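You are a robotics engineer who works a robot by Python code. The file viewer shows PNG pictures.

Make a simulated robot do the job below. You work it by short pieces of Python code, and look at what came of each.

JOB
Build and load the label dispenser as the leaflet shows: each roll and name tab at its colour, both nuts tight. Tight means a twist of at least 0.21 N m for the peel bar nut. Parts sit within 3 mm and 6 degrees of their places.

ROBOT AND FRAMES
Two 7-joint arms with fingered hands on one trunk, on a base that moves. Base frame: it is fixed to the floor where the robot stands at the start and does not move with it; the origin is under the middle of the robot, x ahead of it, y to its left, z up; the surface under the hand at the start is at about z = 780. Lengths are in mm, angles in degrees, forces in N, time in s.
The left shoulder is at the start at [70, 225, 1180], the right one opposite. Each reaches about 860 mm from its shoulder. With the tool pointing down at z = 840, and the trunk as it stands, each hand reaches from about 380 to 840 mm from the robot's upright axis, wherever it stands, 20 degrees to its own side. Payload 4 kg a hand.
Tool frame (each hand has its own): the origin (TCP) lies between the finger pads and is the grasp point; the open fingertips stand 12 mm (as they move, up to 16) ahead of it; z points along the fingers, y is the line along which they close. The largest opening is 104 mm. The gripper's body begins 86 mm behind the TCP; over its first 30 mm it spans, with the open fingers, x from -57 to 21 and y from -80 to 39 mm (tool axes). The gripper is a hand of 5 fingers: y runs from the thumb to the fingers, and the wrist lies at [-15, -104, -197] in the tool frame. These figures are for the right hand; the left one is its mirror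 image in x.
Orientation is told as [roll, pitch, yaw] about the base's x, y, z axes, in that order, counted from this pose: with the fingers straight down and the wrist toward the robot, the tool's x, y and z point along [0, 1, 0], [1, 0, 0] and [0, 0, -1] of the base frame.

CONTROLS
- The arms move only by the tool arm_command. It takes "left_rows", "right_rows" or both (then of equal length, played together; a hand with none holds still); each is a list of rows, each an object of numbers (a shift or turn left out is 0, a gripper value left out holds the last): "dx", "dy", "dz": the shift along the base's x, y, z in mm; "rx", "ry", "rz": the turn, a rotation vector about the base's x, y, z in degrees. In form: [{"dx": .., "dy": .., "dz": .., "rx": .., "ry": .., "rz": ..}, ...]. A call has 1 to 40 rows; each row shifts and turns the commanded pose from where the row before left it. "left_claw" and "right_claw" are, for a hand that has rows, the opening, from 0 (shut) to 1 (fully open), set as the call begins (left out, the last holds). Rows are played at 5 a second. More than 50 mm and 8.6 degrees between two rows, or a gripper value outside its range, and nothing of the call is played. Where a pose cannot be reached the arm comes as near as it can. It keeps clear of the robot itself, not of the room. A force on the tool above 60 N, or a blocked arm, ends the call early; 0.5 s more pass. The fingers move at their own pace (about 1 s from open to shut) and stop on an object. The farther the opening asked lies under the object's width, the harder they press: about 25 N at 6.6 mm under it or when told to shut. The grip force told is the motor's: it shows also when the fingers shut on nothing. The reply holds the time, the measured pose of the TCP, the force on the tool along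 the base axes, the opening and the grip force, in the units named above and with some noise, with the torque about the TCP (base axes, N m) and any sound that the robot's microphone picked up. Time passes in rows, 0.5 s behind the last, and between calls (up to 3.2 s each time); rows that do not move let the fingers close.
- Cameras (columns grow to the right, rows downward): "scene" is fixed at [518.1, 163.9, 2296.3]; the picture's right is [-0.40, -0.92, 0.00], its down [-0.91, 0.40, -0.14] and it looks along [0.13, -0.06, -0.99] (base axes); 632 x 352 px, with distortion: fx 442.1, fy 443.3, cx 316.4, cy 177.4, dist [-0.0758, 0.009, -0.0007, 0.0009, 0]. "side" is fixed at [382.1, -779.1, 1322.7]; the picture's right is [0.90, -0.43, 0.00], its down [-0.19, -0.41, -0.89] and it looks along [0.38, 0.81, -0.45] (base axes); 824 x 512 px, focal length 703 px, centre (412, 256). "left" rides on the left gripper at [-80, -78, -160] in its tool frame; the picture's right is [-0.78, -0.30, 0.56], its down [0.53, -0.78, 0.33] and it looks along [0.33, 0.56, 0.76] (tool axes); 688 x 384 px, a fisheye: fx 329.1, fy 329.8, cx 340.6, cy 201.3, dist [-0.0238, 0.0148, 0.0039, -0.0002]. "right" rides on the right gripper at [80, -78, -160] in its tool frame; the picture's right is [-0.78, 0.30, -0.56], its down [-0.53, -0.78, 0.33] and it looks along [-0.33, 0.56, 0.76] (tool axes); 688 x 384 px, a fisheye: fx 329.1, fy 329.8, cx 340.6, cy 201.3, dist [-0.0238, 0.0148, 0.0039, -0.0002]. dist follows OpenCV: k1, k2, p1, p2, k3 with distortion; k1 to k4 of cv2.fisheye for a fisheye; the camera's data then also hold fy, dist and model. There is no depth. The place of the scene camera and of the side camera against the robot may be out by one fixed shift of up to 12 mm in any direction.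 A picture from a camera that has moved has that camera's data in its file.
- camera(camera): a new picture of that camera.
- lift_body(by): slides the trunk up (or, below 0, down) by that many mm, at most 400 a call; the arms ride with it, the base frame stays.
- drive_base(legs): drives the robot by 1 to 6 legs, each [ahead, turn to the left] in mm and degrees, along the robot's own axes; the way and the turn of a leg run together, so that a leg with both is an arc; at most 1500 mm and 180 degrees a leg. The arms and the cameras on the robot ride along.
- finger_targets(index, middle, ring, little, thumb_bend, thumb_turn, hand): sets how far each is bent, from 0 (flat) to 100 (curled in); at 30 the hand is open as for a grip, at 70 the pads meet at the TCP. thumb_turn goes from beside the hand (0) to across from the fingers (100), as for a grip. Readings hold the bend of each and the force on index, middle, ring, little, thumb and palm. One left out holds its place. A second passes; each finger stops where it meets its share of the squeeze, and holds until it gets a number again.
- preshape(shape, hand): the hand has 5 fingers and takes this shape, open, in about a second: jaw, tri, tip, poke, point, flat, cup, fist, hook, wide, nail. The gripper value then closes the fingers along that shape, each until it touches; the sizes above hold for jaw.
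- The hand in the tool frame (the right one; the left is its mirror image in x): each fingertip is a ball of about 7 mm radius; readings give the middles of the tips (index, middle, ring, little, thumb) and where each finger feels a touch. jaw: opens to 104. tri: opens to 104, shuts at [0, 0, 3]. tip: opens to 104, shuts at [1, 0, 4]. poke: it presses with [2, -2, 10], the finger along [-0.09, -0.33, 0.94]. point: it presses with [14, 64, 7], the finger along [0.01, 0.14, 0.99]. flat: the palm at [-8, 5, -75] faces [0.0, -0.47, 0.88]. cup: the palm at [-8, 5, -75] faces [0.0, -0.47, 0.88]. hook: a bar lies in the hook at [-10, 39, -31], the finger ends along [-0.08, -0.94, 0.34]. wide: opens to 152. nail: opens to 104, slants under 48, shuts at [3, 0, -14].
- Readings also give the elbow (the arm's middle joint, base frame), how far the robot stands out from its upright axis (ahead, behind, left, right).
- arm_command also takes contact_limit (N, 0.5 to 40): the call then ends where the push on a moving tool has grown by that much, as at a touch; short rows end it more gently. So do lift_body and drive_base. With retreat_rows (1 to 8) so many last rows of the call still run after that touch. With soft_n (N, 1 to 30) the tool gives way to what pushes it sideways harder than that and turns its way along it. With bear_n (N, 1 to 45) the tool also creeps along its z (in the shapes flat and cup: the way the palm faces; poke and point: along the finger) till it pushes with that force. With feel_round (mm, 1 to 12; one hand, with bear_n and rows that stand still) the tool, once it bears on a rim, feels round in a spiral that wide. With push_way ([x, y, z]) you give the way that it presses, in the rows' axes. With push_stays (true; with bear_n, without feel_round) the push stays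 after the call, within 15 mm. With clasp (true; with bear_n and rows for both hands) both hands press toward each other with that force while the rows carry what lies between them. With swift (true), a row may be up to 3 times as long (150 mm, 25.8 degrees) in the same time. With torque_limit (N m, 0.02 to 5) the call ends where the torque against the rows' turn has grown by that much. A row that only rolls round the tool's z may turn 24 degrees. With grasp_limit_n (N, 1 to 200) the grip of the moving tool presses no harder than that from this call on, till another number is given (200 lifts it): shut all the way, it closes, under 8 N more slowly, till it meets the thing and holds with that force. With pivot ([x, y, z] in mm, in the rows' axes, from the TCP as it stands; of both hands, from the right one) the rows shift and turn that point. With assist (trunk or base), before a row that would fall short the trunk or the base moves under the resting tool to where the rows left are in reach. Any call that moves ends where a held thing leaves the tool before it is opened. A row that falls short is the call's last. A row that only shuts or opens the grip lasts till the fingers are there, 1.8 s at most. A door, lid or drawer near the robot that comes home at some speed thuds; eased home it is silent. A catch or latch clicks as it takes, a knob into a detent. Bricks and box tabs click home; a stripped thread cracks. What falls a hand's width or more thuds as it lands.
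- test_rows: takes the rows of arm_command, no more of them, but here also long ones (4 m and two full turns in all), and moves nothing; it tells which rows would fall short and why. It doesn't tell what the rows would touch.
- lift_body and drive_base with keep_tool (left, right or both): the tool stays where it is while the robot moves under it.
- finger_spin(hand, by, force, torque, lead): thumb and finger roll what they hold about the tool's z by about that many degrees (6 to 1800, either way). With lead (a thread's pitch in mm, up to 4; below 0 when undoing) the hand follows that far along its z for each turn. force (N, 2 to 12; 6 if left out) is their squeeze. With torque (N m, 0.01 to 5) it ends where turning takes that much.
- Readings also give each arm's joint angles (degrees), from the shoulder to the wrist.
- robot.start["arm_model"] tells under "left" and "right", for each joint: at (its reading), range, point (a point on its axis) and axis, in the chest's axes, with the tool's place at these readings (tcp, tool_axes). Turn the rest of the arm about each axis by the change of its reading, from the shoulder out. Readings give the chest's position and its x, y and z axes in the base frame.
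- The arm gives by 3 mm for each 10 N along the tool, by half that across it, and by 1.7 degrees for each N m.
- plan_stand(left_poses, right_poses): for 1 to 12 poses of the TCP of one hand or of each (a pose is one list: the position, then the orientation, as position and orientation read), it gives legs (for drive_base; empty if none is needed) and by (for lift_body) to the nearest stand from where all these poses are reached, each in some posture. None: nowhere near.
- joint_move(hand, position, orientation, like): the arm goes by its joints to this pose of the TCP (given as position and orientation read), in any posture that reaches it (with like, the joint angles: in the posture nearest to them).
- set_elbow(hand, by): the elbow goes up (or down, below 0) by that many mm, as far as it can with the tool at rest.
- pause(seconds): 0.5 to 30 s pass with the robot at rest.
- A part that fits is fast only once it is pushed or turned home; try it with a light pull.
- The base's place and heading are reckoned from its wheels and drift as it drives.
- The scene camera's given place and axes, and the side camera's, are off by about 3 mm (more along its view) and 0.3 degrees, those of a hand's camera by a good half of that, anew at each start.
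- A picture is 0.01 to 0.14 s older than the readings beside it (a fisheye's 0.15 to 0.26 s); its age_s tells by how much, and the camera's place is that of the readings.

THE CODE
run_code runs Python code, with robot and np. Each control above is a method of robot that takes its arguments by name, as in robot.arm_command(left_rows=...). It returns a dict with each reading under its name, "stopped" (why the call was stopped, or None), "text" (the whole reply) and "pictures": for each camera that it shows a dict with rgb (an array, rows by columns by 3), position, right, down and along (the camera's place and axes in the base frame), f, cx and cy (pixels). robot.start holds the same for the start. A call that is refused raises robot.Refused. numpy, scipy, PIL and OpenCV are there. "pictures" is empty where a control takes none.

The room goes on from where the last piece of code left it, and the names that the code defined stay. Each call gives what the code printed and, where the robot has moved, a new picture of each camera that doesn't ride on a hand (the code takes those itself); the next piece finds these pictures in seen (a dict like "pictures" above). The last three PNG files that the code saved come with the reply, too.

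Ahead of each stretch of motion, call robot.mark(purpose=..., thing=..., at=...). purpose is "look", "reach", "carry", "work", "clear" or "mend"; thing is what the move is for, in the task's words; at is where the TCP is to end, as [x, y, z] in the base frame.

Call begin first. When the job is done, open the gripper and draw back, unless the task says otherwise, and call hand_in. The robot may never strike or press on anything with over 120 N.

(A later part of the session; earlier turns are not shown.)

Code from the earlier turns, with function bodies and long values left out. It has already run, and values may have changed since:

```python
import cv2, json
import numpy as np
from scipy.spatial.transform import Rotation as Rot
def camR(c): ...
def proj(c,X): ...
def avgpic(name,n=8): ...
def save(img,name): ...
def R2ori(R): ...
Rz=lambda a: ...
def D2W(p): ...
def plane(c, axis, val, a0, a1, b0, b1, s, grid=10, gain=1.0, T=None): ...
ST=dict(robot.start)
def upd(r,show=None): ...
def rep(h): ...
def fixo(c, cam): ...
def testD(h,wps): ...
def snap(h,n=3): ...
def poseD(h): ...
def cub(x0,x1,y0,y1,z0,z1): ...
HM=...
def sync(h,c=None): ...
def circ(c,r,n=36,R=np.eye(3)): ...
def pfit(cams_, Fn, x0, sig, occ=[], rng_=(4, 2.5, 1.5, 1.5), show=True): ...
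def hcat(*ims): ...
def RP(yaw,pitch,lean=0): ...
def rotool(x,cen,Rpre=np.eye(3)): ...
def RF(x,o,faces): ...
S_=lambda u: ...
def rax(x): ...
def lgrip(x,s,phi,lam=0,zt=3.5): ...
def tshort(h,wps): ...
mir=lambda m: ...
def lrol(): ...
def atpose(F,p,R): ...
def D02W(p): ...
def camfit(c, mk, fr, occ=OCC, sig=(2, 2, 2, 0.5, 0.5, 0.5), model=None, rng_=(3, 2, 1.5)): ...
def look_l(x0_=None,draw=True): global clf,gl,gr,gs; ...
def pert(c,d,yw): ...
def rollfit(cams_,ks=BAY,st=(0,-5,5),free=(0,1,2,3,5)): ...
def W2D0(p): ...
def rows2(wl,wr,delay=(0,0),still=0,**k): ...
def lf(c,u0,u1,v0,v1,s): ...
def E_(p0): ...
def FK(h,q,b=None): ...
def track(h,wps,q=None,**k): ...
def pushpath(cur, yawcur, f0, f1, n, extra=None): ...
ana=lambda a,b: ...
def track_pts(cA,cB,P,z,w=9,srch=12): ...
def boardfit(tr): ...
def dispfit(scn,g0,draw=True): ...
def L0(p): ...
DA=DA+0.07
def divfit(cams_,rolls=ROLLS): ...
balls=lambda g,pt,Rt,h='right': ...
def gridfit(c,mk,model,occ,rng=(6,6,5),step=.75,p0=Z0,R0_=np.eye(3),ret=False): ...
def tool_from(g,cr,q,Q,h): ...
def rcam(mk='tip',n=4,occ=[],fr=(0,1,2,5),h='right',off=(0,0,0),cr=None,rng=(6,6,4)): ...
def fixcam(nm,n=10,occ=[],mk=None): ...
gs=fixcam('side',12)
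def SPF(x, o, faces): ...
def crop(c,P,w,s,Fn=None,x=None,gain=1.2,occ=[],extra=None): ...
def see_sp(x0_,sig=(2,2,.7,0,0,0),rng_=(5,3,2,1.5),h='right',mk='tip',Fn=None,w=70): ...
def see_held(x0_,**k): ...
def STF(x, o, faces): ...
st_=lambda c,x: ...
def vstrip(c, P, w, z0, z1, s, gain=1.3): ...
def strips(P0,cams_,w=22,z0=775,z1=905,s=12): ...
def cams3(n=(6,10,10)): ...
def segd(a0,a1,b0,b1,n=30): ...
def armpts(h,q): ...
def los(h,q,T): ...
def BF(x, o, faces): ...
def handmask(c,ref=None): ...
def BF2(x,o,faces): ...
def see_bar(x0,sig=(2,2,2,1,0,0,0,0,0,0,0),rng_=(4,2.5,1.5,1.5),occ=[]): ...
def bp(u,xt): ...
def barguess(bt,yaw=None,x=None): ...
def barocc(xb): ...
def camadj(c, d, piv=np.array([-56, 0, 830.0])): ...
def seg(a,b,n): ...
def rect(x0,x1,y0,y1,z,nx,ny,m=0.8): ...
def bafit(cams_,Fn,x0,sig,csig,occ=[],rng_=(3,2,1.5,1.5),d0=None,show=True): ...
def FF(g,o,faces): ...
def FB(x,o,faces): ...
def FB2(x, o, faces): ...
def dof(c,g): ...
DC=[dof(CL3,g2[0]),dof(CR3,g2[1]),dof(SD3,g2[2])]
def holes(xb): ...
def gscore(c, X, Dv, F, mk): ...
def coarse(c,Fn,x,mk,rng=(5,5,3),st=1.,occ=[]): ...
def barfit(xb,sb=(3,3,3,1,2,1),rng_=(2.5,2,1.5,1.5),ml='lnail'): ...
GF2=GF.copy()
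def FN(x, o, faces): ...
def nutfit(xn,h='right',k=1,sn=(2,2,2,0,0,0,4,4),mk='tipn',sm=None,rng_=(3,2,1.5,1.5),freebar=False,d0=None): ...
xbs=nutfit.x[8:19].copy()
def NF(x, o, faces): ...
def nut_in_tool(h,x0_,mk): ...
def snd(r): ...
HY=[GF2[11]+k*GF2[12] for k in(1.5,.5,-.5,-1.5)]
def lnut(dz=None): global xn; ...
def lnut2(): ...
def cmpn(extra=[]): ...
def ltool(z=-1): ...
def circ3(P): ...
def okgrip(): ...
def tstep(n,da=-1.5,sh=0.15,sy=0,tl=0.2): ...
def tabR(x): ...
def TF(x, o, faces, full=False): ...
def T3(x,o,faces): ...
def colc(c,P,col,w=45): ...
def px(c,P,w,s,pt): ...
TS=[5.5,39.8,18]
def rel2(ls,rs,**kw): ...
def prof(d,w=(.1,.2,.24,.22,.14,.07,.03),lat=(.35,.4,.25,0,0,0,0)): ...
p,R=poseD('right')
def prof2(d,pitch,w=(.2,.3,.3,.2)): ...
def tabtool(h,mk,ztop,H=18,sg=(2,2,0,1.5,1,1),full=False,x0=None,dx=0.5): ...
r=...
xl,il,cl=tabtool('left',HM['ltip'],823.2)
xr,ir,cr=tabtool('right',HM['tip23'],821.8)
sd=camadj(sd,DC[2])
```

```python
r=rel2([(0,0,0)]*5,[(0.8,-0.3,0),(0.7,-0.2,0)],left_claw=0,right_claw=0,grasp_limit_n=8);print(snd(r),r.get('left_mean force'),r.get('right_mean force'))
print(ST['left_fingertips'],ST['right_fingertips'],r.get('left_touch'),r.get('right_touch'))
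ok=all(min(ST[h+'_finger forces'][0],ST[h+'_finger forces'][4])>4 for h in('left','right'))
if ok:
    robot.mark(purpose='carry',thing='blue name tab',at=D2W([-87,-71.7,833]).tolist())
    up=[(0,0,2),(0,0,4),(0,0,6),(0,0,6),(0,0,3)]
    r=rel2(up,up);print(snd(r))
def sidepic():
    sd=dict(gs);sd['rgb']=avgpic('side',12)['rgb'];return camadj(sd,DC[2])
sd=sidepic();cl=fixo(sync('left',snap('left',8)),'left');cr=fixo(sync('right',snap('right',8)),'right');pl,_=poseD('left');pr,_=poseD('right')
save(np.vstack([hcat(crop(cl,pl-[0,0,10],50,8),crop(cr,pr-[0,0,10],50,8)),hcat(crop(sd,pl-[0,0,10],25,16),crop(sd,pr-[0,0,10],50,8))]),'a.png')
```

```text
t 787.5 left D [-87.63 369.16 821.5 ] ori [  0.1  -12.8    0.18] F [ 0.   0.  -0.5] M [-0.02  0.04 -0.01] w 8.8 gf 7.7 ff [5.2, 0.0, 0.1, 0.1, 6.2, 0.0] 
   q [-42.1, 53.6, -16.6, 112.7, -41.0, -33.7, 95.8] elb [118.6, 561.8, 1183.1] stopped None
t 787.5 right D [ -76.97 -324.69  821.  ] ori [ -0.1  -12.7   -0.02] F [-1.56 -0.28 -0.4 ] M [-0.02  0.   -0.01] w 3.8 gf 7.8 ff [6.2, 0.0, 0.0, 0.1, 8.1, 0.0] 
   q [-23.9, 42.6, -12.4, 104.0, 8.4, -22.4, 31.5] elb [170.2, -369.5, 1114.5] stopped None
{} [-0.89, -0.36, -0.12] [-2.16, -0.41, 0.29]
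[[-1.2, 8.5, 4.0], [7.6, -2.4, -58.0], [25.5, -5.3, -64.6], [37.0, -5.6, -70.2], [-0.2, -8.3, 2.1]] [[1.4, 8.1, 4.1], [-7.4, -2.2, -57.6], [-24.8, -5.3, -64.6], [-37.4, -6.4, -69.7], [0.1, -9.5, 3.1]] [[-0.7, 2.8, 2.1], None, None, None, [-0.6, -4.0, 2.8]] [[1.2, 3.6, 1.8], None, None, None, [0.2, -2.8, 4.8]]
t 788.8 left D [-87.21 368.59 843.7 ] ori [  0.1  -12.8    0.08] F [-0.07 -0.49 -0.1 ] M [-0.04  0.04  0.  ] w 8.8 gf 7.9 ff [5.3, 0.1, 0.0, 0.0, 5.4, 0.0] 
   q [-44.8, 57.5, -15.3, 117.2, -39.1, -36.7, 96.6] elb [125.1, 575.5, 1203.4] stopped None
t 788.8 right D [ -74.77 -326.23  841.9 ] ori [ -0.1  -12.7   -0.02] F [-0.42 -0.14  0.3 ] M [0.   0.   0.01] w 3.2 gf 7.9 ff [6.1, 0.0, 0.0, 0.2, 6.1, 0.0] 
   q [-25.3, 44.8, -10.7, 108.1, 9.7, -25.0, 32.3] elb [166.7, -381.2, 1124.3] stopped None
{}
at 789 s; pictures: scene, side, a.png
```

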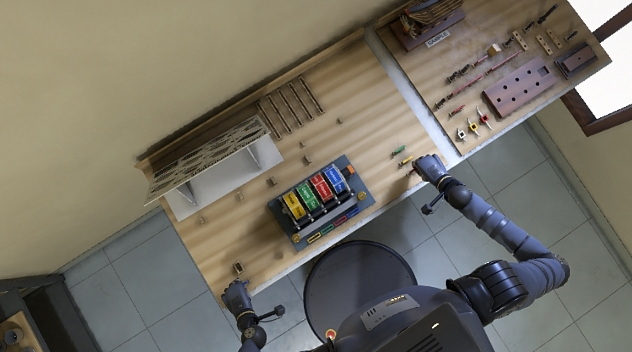

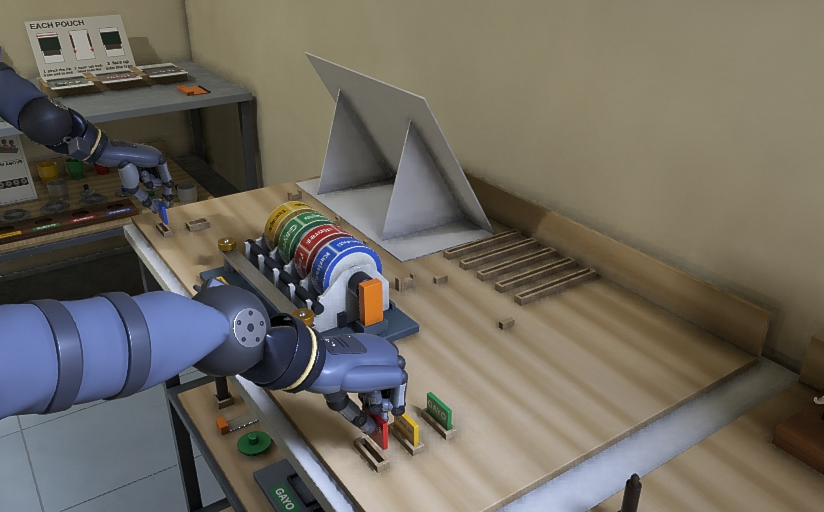

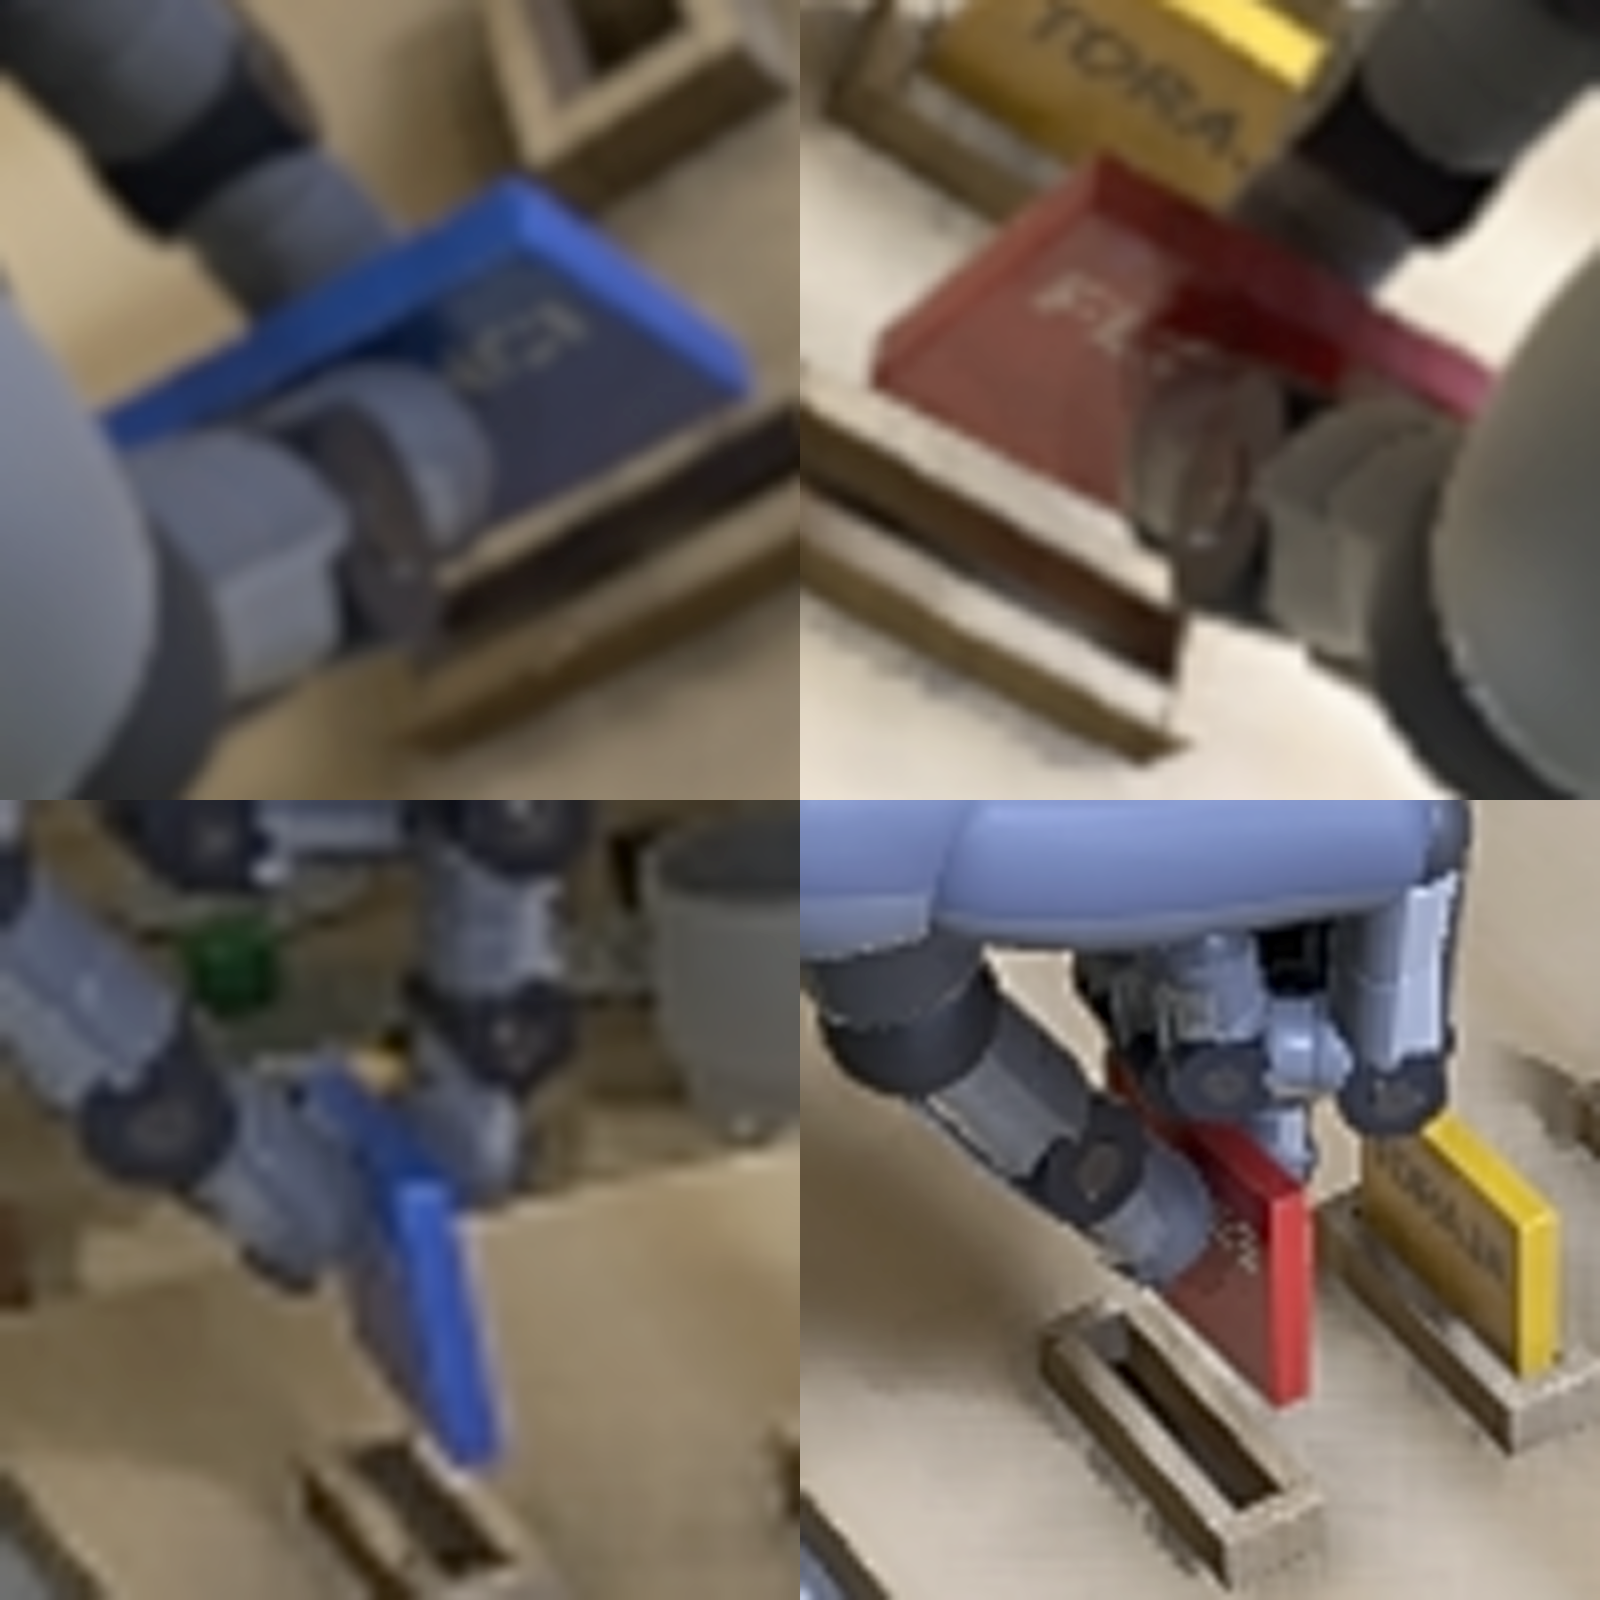

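```python
HM['rtab']=np.array([px(cr,pr-[0,0,10],50,8,np.array(q)-[800,0]) for q in [(1112,400),(1165,338),(1255,345),(1295,388),(1400,388),(1462,412),(1495,365),(1600,230),(1900,-200),(3400,-200),(3400,2000),(1500,1200),(1360,690),(1170,610),(1112,510)]])
HM['ltab']=np.array([px(cl,pl-[0,0,10],50,8,q) for q in [(502,450),(465,375),(380,350),(290,375),(225,420),(128,442),(90,385),(0,250),(-300,-200),(-1800,-200),(-1800,2000),(100,1200),(240,720),(440,640),(495,530)]])
TFf=lambda x,o,f:TF(x,o,f,True)
SMb=np.array([px(sd,pl-[0,0,10],25,16,np.array(q)-[0,800]) for q in [(0,800),(800,800),(800,1050),(470,1215),(420,1160),(385,1180),(385,1270),(340,1310),(0,1300)]])
SMr=np.array([px(sd,pr-[0,0,10],50,8,np.array(q)-[800,800]) for q in [(800,800),(1600,800),(1600,1100),(1320,1160),(1240,1120),(1190,1140),(1220,1200),(1215,1260),(1165,1300),(800,1100)]])
xl,gl,dl=bafit([(cl,HM['ltab'],1),(sd,SMb,1)],TFf,np.r_[pl+[1.5,0,2],2,-1,0,5.5,39.8,30],(3,3,3,4,4,4,0,0,2),[[0]*6,[3,0,0,0,0,0]],rng_=(4,3,2,1.5,1.5))
xr,gr,dr=bafit([(cr,HM['rtab'],1),(sd,SMr,1)],TFf,np.r_[pr+[2,0,2],2,0,0,5.5,39.8,30],(3,3,3,4,4,4,0,0,2),[[2,2,0,0,0,0],[0,0,0,0,0,0]],rng_=(4,3,2,1.5,1.5))
print(xl[:3]-pl,xr[:3]-pr-dr[0,:3])
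save(np.vstack([hcat(crop(gl[0],pl-[0,0,10],50,8,TFf,xl),crop(gr[0],pr-[0,0,10],50,8,TFf,xr)),hcat(crop(gl[1],pl-[0,0,10],25,16,TFf,xl),crop(gr[1],pr-[0,0,10],50,8,TFf,xr))]),'a.png')
save(plane(gl[1],'y',xl[1]-7,xl[2]-36,xl[2]+40,xl[0]-40,xl[0]+40,12,grid=5),'b.png')
```

```text
ba [-84.29 369.42 844.62  -2.02  -1.95   0.01   5.5   39.8   33.72] n [61, 41] mad 0.11 
 cams [[0.0, 0.0, 0.0, 0.0, 0.0, 0.0], [4.07, 0.0, 0.0, 0.0, 0.0, 0.0]]
ba [ -75.14 -325.99  845.84    2.16    0.75   -1.18    5.5    39.8    33.35] n [62, 48] mad 0.11 
 cams [[-2.05, -0.41, 0.0, 0.0, 0.0, 0.0], [0.0, 0.0, 0.0, 0.0, 0.0, 0.0]]
[2.2  0.82 1.07] [2.93 0.88 4.2 ]
at 789 s; pictures: a.png, b.png
```

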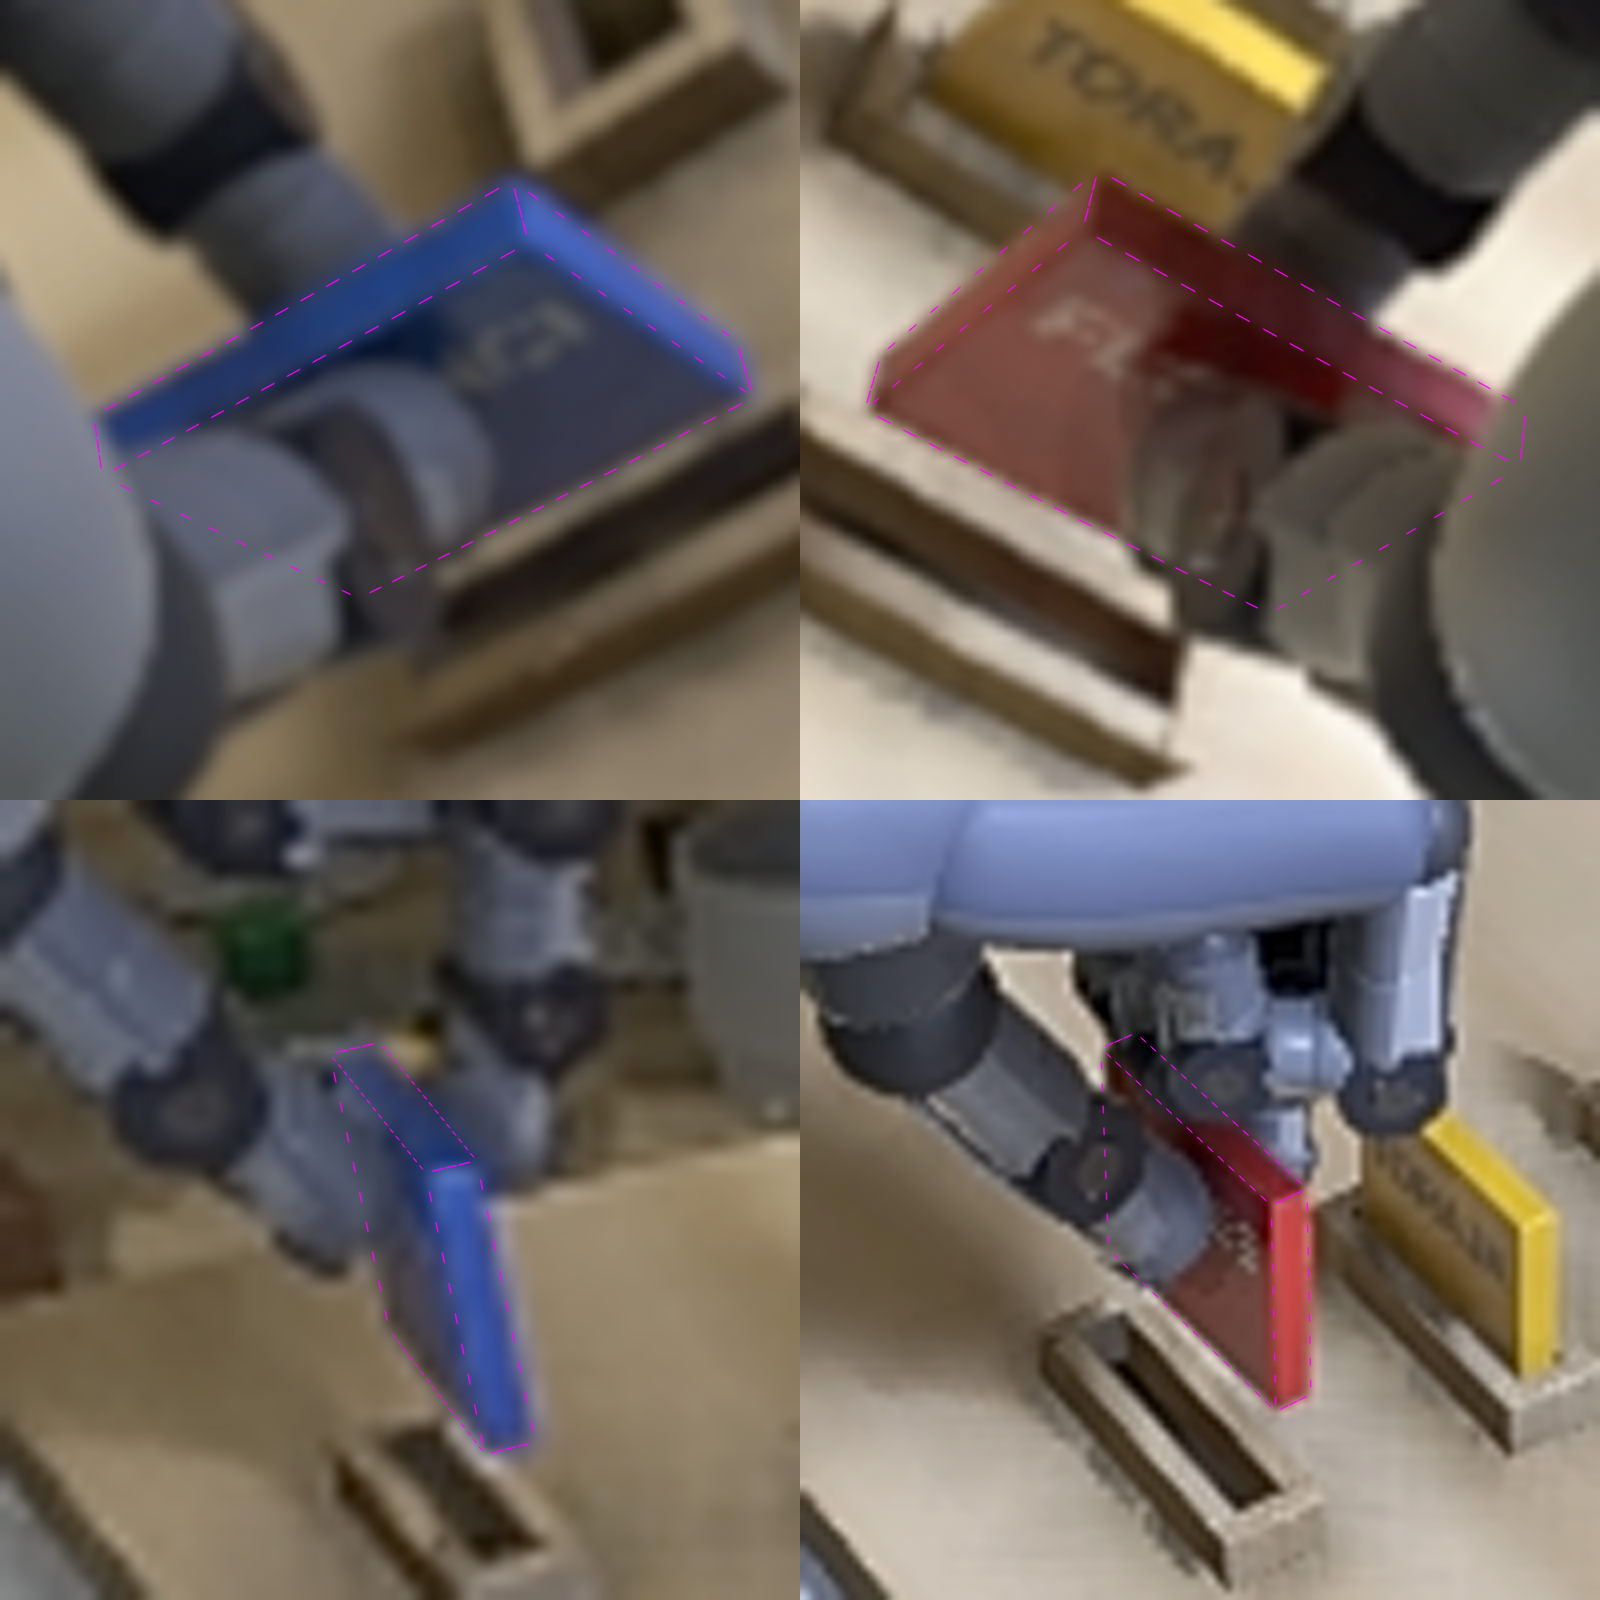

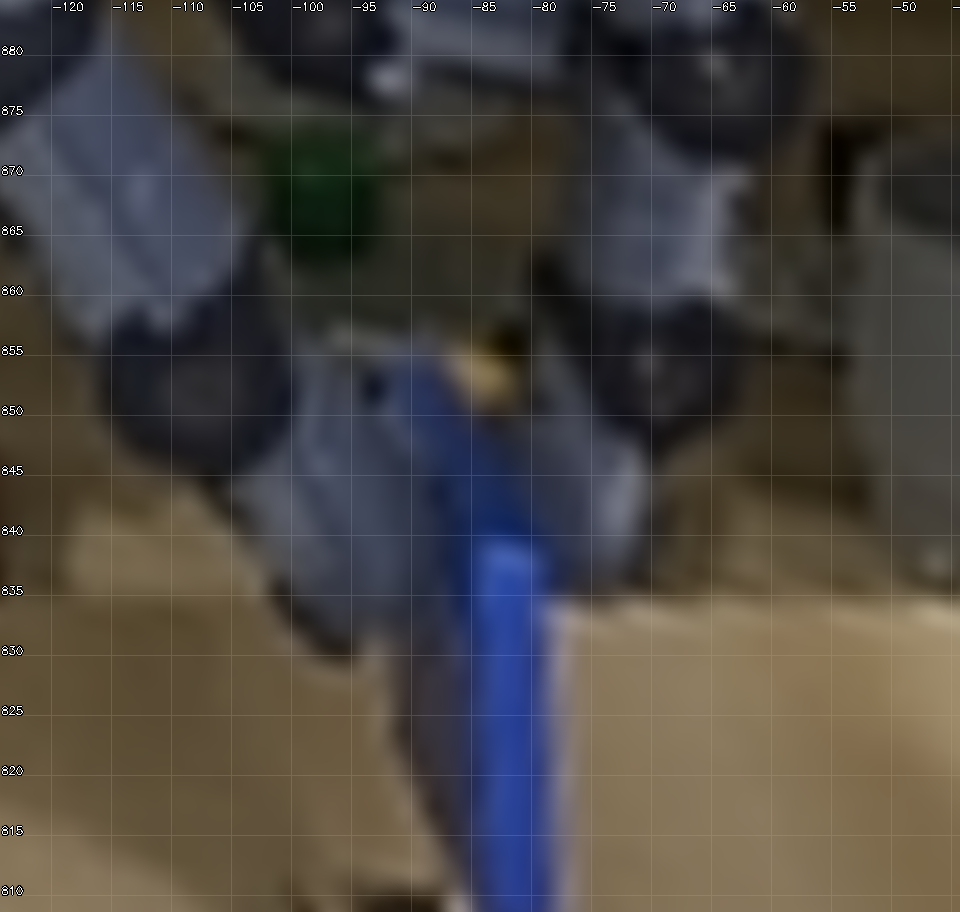

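```python
TS=[5.5,39.8,33.5]
def inhand(h,x,p=None):
    p_,R=poseD(h);p=p_ if p is None else p;return (R.T@(x[:3]-p),R.T@tabR(x))
IH={'left':inhand('left',xl,pl),'right':inhand('right',xr,pr+dr[0,:3])}
def RD(h,lean=-2.):  # hand orientation (base frame) that makes the tab square to the holder
    return Rz(DA)@Rot.from_euler('y',lean,degrees=True).as_matrix()@IH[h][1].T
print(R2ori(Rz(-DA)@RD('left')),R2ori(Rz(-DA)@RD('right')))
rw=rows2([([-90,360,872],None,16),([-96,150,878],RD('left'),45),([-94,-60,876],RD('left'),45),([-87.5,-71.5,853],RD('left'),12)],[([-76,-326,870],None,16),([-76,-326,945],RD('right'),30)],still=2)
r=upd(robot.arm_command(**rw));rep('left');rep('right');print(snd(r))
def tabpred(h):
    p,R=poseD(h);Q=R@IH[h][1];e=Rot.from_matrix(Q).as_euler('xyz',degrees=True);return np.r_[p+R@IH[h][0],e[2],e[1],e[0],TS]
sd=sidepic();cl=fixo(sync('left',snap('left',8)),'left');x=tabpred('left');print(x)
Hc=np.array([-86.32,HY[3],815])
save(hcat(crop(cl,Hc+[0,0,10],64,7,TFf,x),crop(sd,Hc+[0,0,15],37,12,TFf,x)),'a.png'); save(cl['rgb'],'b.png')
```

```text
[  0.01 -12.93   2.09] [  1.26 -15.44  -2.45]
t 792.3 left D [-87.38 -70.51 853.8 ] ori [ -0.1  -12.4    2.38] F [-0.27 -0.47  0.2 ] M [-0.01  0.01 -0.02] w 8.8 gf 7.6 ff [5.4, 0.0, 0.0, 0.0, 5.2, 0.0] 
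   q [-2.0, -2.8, -62.5, 93.0, -50.4, -79.5, 74.7] elb [243.4, 265.8, 1018.0] stopped None
t 792.3 right D [ -75.15 -325.36  945.5 ] ori [  1.2  -15.9   -2.42] F [-0.03 -0.2   0.  ] M [-0.01 -0.02 -0.02] w 5.6 gf 7.9 ff [6.7, 0.0, 0.0, 0.0, 6.9, 0.0] 
   q [-33.6, 50.4, 1.5, 125.4, 13.5, -34.7, 37.2] elb [152.2, -409.7, 1161.2] stopped None
{}
[-85.08 -70.13 855.34   0.2   -1.66  -0.14   5.5   39.8   33.5 ]
at 792 s; pictures: scene, side, a.png, b.png
```

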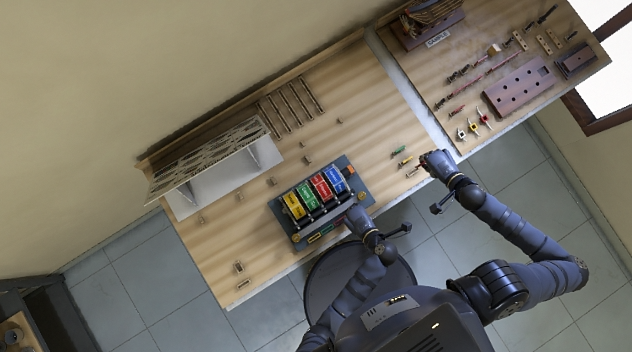

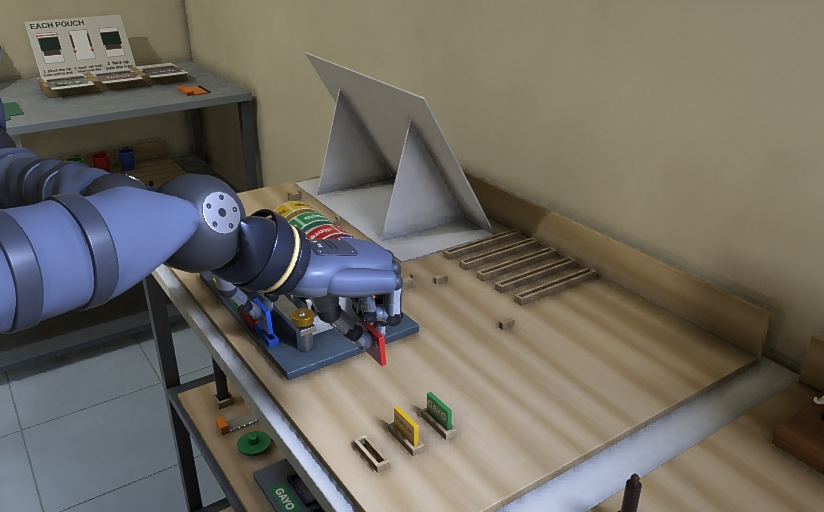

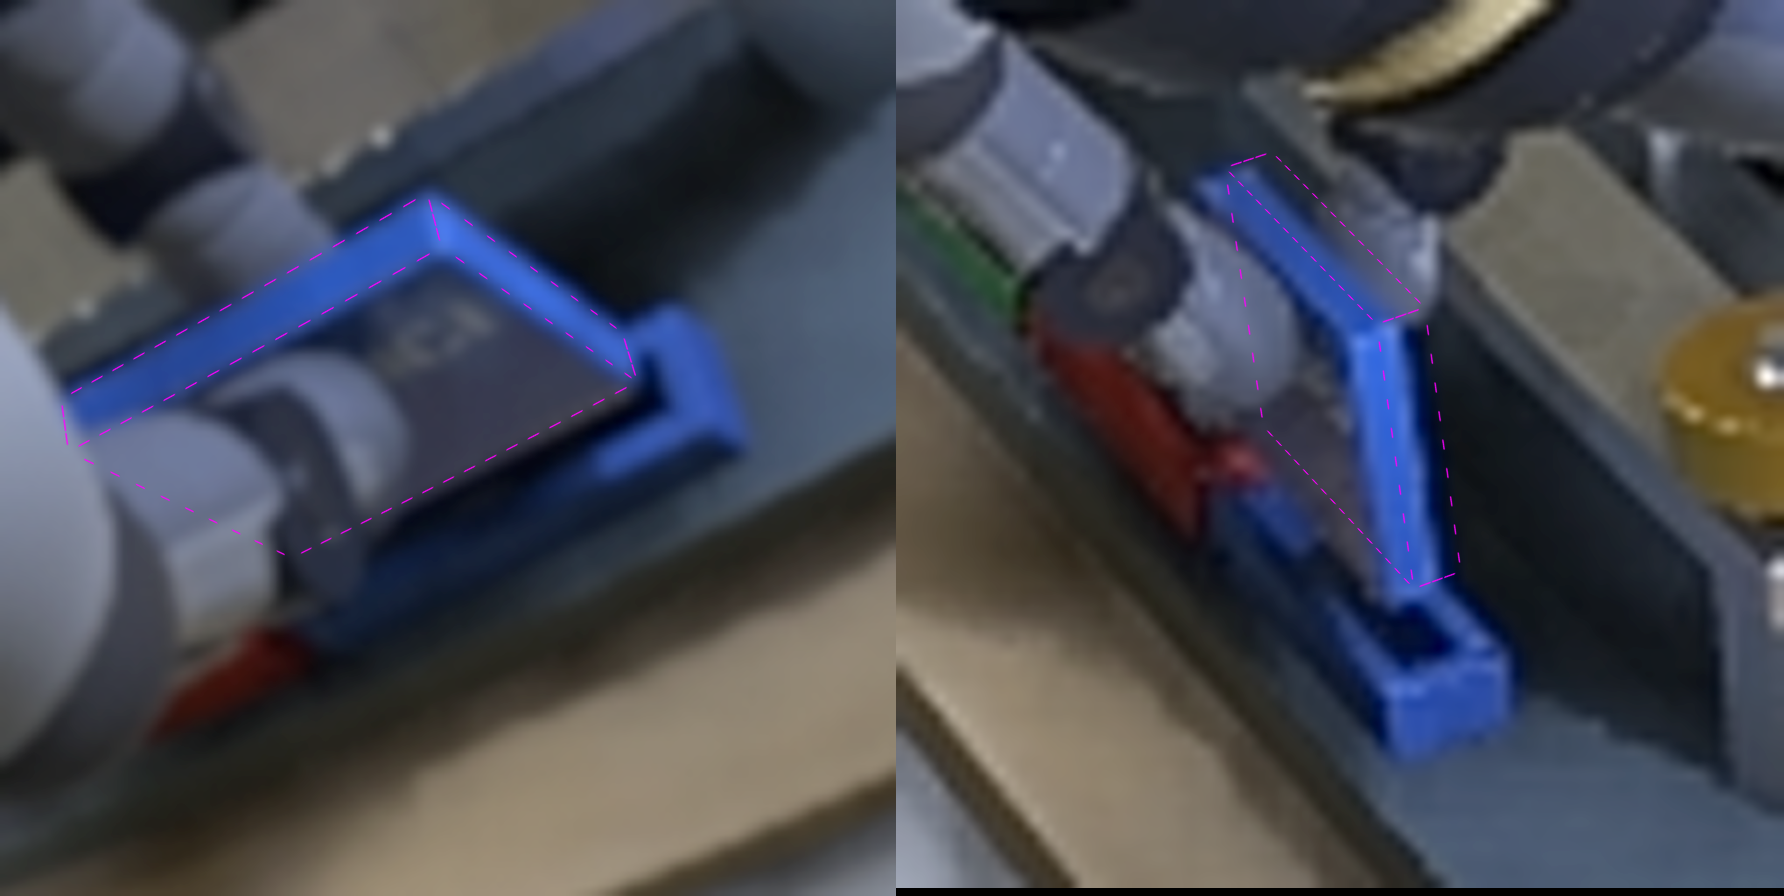

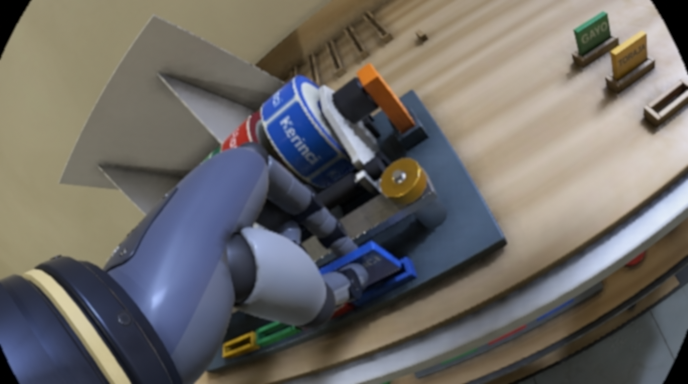

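```python
def HF(x,o,faces):
    # holder: centre of top (3), outer w,l, inner w,l, depth
    cx,cy,z,w,l,wi,li,d=x;P=[rect(cx-w/2,cx+w/2,cy-l/2,cy+l/2,z,8,20,m=.8),rect(cx-wi/2,cx+wi/2,cy-li/2,cy+li/2,z,4,18,m=.7),rect(cx-w/2,cx+w/2,cy-l/2,cy+l/2,z-d,6,14,m=.8)]+[seg([cx+a*w/2,cy+b*l/2,z-1],[cx+a*w/2,cy+b*l/2,z-d+1],4) for a in(-1,1) for b in(-1,1)]
    F=cub(cx-w/2+.05,cx+w/2-.05,cy-l/2+.05,cy+l/2-.05,z-d,z-.05)[0] if faces else []
    return np.vstack([p[0] for p in P]),np.vstack([p[1] for p in P]),F
def PF(o):
    g=GF2;P=[seg([g[18],g[19],g[21]],[g[18],g[20],g[21]],40),seg([g[18],g[19],g[21]],[20,g[19],g[21]],16),seg([g[18],g[20],g[21]],[20,g[20],g[21]],16),seg([-66.2,-100,840.5],[-66.2,115,840.5],24),seg([-43.9,-100,840.5],[-43.9,115,840.5],24)]
    return np.vstack([p[0] for p in P]),np.vstack([p[1] for p in P]),[]
def TH(x,o,faces):
    out=[TF(x[:9],o,faces,True),HF(x[9:17],o,faces),PF(o)]
    return np.vstack([a[0] for a in out]),np.vstack([a[1] for a in out]),sum([a[2] for a in out],[])
def handmask(h,c,sdc):
    # the thumb, index and hand as seen by the side camera: hull of spheres
    p,R=poseD(h);s=1 if h=='right' else -1
    S=[([0,-9,3],9),([0,-24,-11],10),([0,-45,-45],14)];U=[]
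    for q,r_ in S: U.append(proj(sdc,D2W(circ(p+R@np.array(q)+DOFF[h],r_,R=Rz(-DA)@camR(sdc).T))))
    return cv2.convexHull(np.vstack(U).astype(np.float32))[:,0]
DOFF={'left':np.array([-2.5,-1,-1.5]),'right':np.array([0,0,0.])}
def holdfit(h,k,sm=None,use_side=True,ws=1,d0=None,free=(1.5,1.5,1.5,2,2,2)):
    c=fixo(sync(h,snap(h,8)),h);sd=sidepic();xt=tabpred(h);mk=HM['ltab' if h=='left' else 'rtab'];mk=HM.get(h[0]+'tab2',mk)
    xh=np.r_[GF2[10],HY[k],GF2[13:18],9.7];H_=lambda x,o,f:tuple(np.vstack([a,b]) if i<2 else a+b for i,(a,b) in enumerate(zip(HF(x,o,f),PF(o))))
    c1=camadj(c,np.r_[DOFF[h],0,0,0]);c1,dl=coarse(c1,H_,xh,mk,rng=(3,3,0),occ=TF(np.r_[xt[:3]+DOFF[h],xt[3:]],0,True,True)[2]);xt[:3]+=DOFF[h]+dl
    cams_=[(c1,mk,1)]+([(sd,handmask(h,c,sd) if sm is None else sm,ws)] if use_side else [])
    x,g,d=bafit(cams_,TH,np.r_[xt,xh],list(free)+[0]*11,[[2,2,2,.3,.3,.3],[1,0,1,0,0,0]][:len(cams_)],rng_=(3,2,1.5,1.5),show=False)
    R=tabR(x);b=x[:3]+R@[0,0,-x[8]];e=[b+R@[0,s*20,0]-[xh[0],xh[1]+s*20,xh[2]] for s in(1,-1)]
    print('tab top',x[:3].round(2),'yaw,lean,roll',x[3:6].round(1),'bottom - slot',(b-xh[:3]).round(2),'ends',np.round(e,1).tolist(),'\n cams',dl,d.round(1).tolist(),'pred',xt[:6].round(1))
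    Hc=xh[:3]+[0,0,9];sdg=g[1] if use_side else sd
    save(np.vstack([hcat(crop(g[0],Hc,57,7,TH,x),crop(sdg,Hc,33,12,TH,x))[:792],hcat(crop(g[0],Hc,57,7),crop(sdg,Hc,33,12))[:792]]),'a.png');holdfit.g=g;return x
HM['ltab2']=np.array([(0,0),(215,150),(250,140),(300,175),(335,215),(357,246),(335,258),(318,268),(330,273),(345,266),(360,262),(369,270),(369,282),(362,292),(358,303),(335,318),(300,332),(235,315),(205,384),(0,384)])
x=holdfit('left',3)
```

```text
tab top [-90.17 -74.39 857.18] yaw,lean,roll [-0.3 -0.9 -0.6] bottom - slot [-3.35 -3.01 10.6 ] ends [[-3.2, -3.0, 10.4], [-3.5, -3.0, 10.8]] 
 cams [-1. -2.  0.] [[1.8, 0.8, -3.0, -0.6, 1.2, -0.0], [-0.6, 0.0, 0.4, 0.0, 0.0, 0.0]] pred [-88.6 -73.1 853.8   0.2  -1.7  -0.1]
at 792 s; pictures: a.png
```

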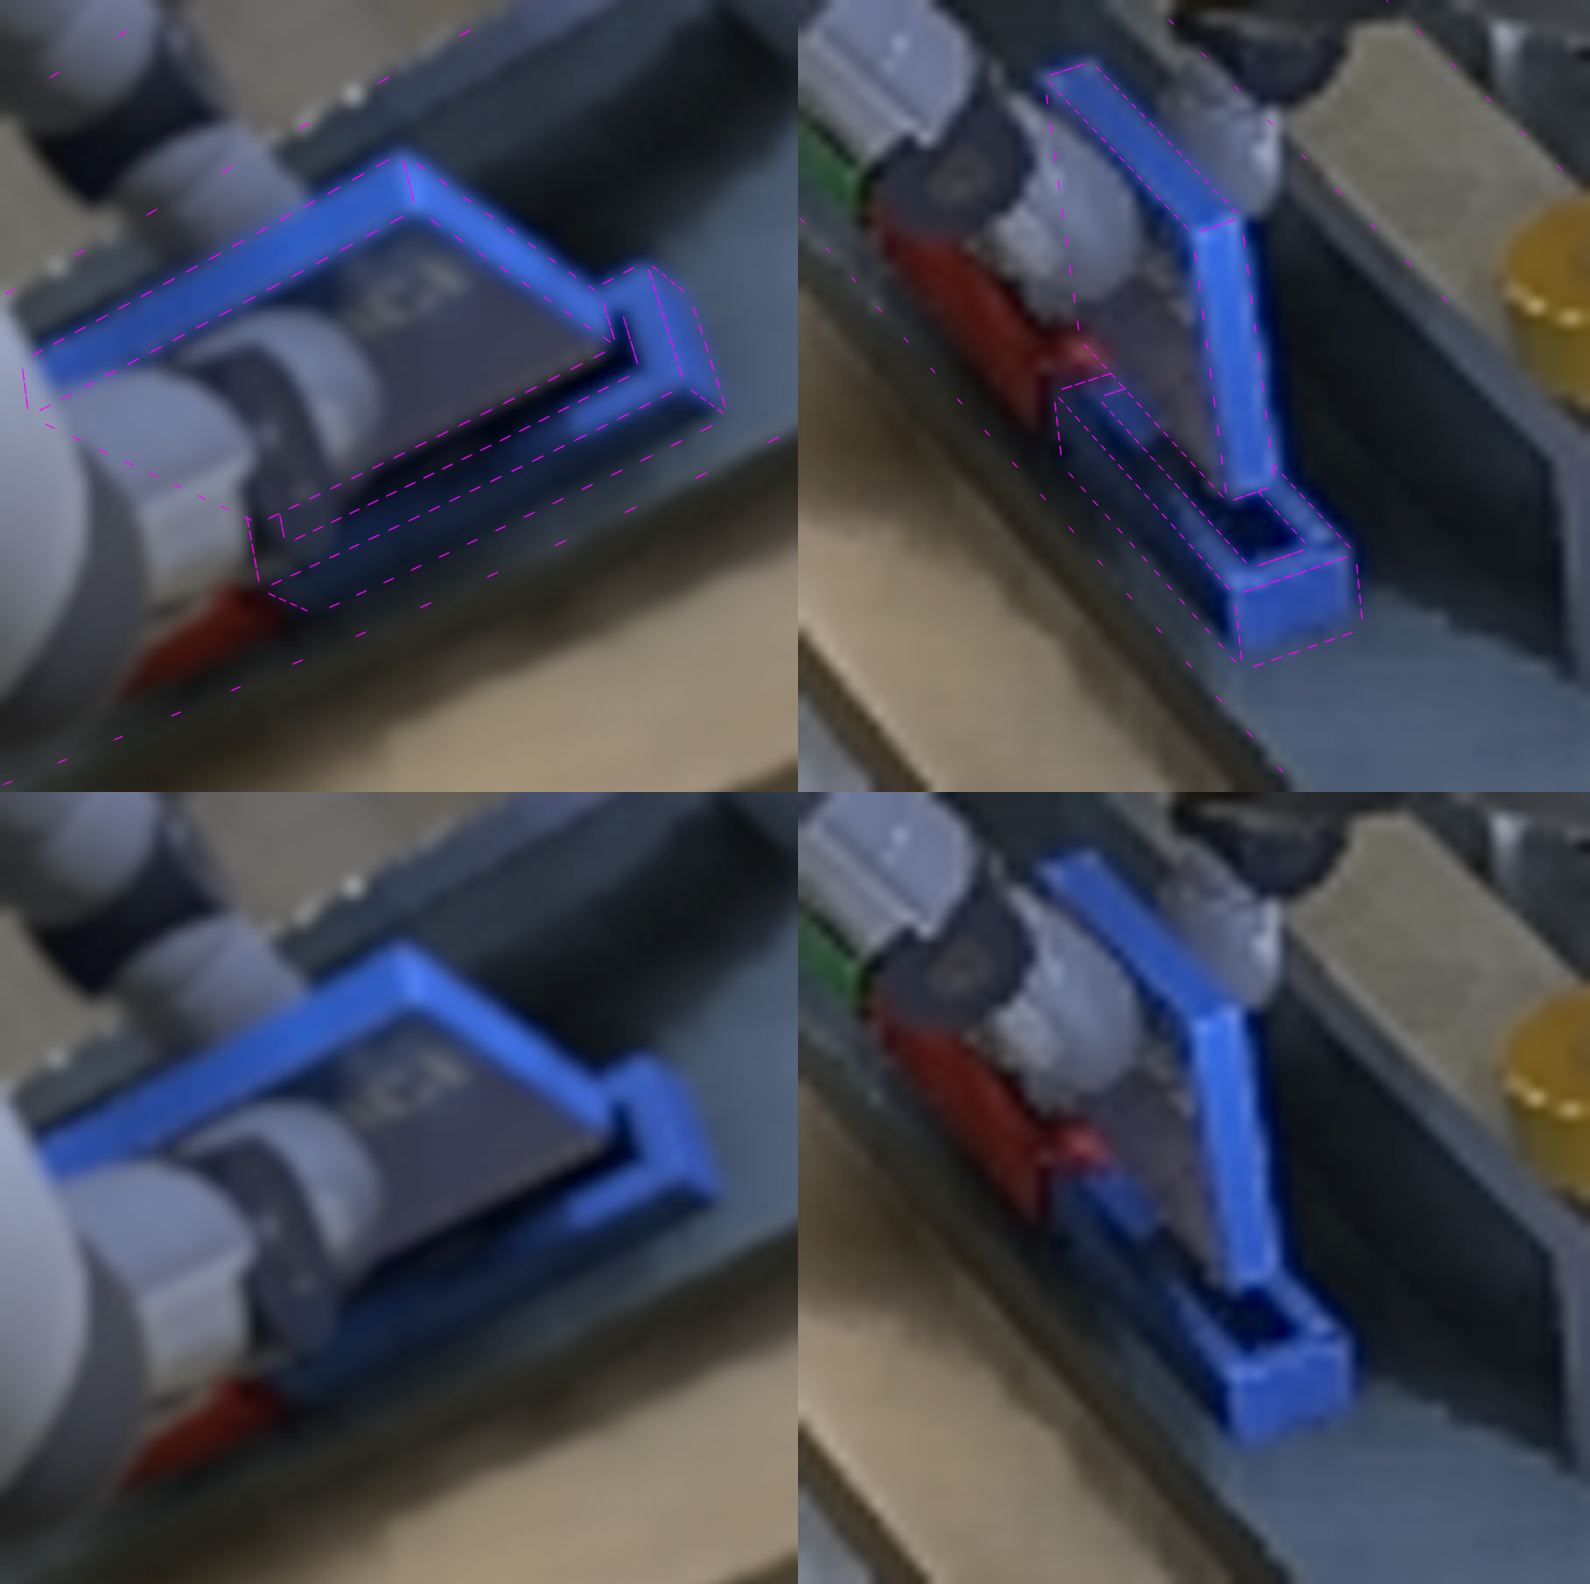

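```python
def xf(M,d,piv,inv=False):
    Q=Rot.from_rotvec(np.radians(d[3:6])).as_matrix()
    f=(lambda X:(X-piv-d[:3])@Q+piv) if inv else (lambda X:(X-piv)@Q.T+piv+d[:3])
    return f(M[0]),M[1]@(Q if inv else Q.T),[f(a) for a in M[2]]
cat=lambda out:(np.vstack([a[0] for a in out]),np.vstack([a[1] for a in out]),sum([a[2] for a in out],[]))
def THH(x,o,faces):
    piv=np.r_[x[9:11],835.];T=TF(x[:9],o,faces,True);W=cat([HF(x[9:17],o,faces),PF(o)]);d=x[17:23]
    if o[1]<-600: return cat([xf(T,d,piv),xf(W,np.r_[x[23],0,x[24],0,0,0],piv)])
    return cat([T,xf(W,d,piv,True)])
def holdfit(h,k,sm=None,use_side=True,ws=1,slack=(.4,.4,.4,1.5,1.5,1.5),dz=(0,1.5),co=True):
    c=fixo(sync(h,snap(h,8)),h);sd=sidepic();xt=tabpred(h);mk=HM[h[0]+'tab2']
    xh=np.r_[GF2[10],HY[k],HD];d0=np.r_[DOFF[h],0,0,0];d0[2]+=dz[0]
    if co:
        H_=lambda x,o,f:cat([HF(x,o,f),PF(o)])
        _,dl=coarse(camadj(c,d0),H_,xh,mk,rng=(3,3,0),occ=TF(np.r_[xt[:3]+d0[:3],xt[3:]],0,True,True)[2]);d0[:3]+=dl
    cams_=[(c,mk,1)]+([(sd,handmask(h,c,sd) if sm is None else sm,ws)] if use_side else [])
    x0=np.r_[xt,xh,d0,0,0];sg=np.array(list(slack)+[0]*11+[2,2,dz[1],.4,.4,.4]+[1,1])/.3
    x=pfit(cams_,THH,x0,sg*.3/.5,rng_=(3,2,1.5,1.5),show=False);d=x[17:23];piv=np.r_[xh[:2],835.]
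    R=tabR(x);P=np.array([x[:3]+R@[0,s*20,-x[8]] for s in(0,1,-1)]+[x[:3]]);P=xf((P,P,[]),d,piv)[0];b=P[0]-xh[:3]-[x[23],0,x[24]]*np.zeros(3)
    e=Rot.from_matrix(Rot.from_rotvec(np.radians(d[3:])).as_matrix()@R).as_euler('xyz',degrees=True)[::-1]
    print('BOTTOM - SLOT',b.round(2),'yaw,lean,roll',e.round(1),'top',P[3].round(1),'hand corr',d.round(1),'side',x[23:].round(1),'slack',(x[:6]-xt[:6]).round(1),'mad %.2f'%np.median(abs(pfit.res)))
    Hc=xh[:3]+[0,0,9];Hh=Hc-d[:3]
    save(np.vstack([hcat(crop(c,Hh,57,7,THH,x),crop(sd,Hc,33,12,THH,x))[:792],hcat(crop(c,Hh,57,7),crop(sd,Hc,33,12))[:792]]),'a.png');holdfit.c=(c,sd);holdfit.x=x;return b,e
HD=np.r_[GF2[13:18],9.2]
for dz in ((0,1.5),(3,1.5),(-3,1.5)): b,e=holdfit('left',3,dz=dz)
b,e=holdfit('left',3,use_side=False)
b,e=holdfit('left',3)
```

```text
BOTTOM - SLOT [-2.79 -2.49  9.73] yaw,lean,roll [-0.1 -0.5 -0.8] top [-89.4 -73.7 856.3] hand corr [-1.7 -2.  -2.9 -0.6  1.2 -0. ] side [0.3 0.1] slack [-3.2 -1.9  3.8 -0.3 -0.  -0.1] mad 0.30
BOTTOM - SLOT [-2.49 -2.56  9.76] yaw,lean,roll [-0.5 -1.  -0.2] top [-89.4 -74.1 856.3] hand corr [-1.1 -1.9 -3.4 -0.   0.9 -0.4] side [0.3 0. ] slack [-3.6 -2.1  4.4 -0.3 -0.2 -0.1] mad 0.30
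BOTTOM - SLOT [-2.37 -2.55  9.76] yaw,lean,roll [-0.7 -1.2 -0.2] top [-89.4 -74.1 856.3] hand corr [-1.  -1.9 -3.5 -0.   0.9 -0.4] side [0.3 0. ] slack [-3.7 -2.1  4.5 -0.4 -0.4 -0. ] mad 0.27
BOTTOM - SLOT [-0.8  -1.32  5.73] yaw,lean,roll [-1.4 -0.1 -1.6] top [-87.2 -72.1 852.3] hand corr [-2.  -1.9 -3.  -0.7  0.2 -0.1] side [0. 0.] slack [-0.1 -0.3  0.  -1.5  1.4 -0.8] mad 0.30
BOTTOM - SLOT [-2.79 -2.48  9.68] yaw,lean,roll [-0.1 -0.5 -0.9] top [-89.4 -73.7 856.3] hand corr [-1.7 -2.  -2.9 -0.7  1.2 -0.1] side [0.2 0.1] slack [-3.1 -1.8  3.7 -0.2 -0.  -0.1] mad 0.30
at 792 s; pictures: a.png
```

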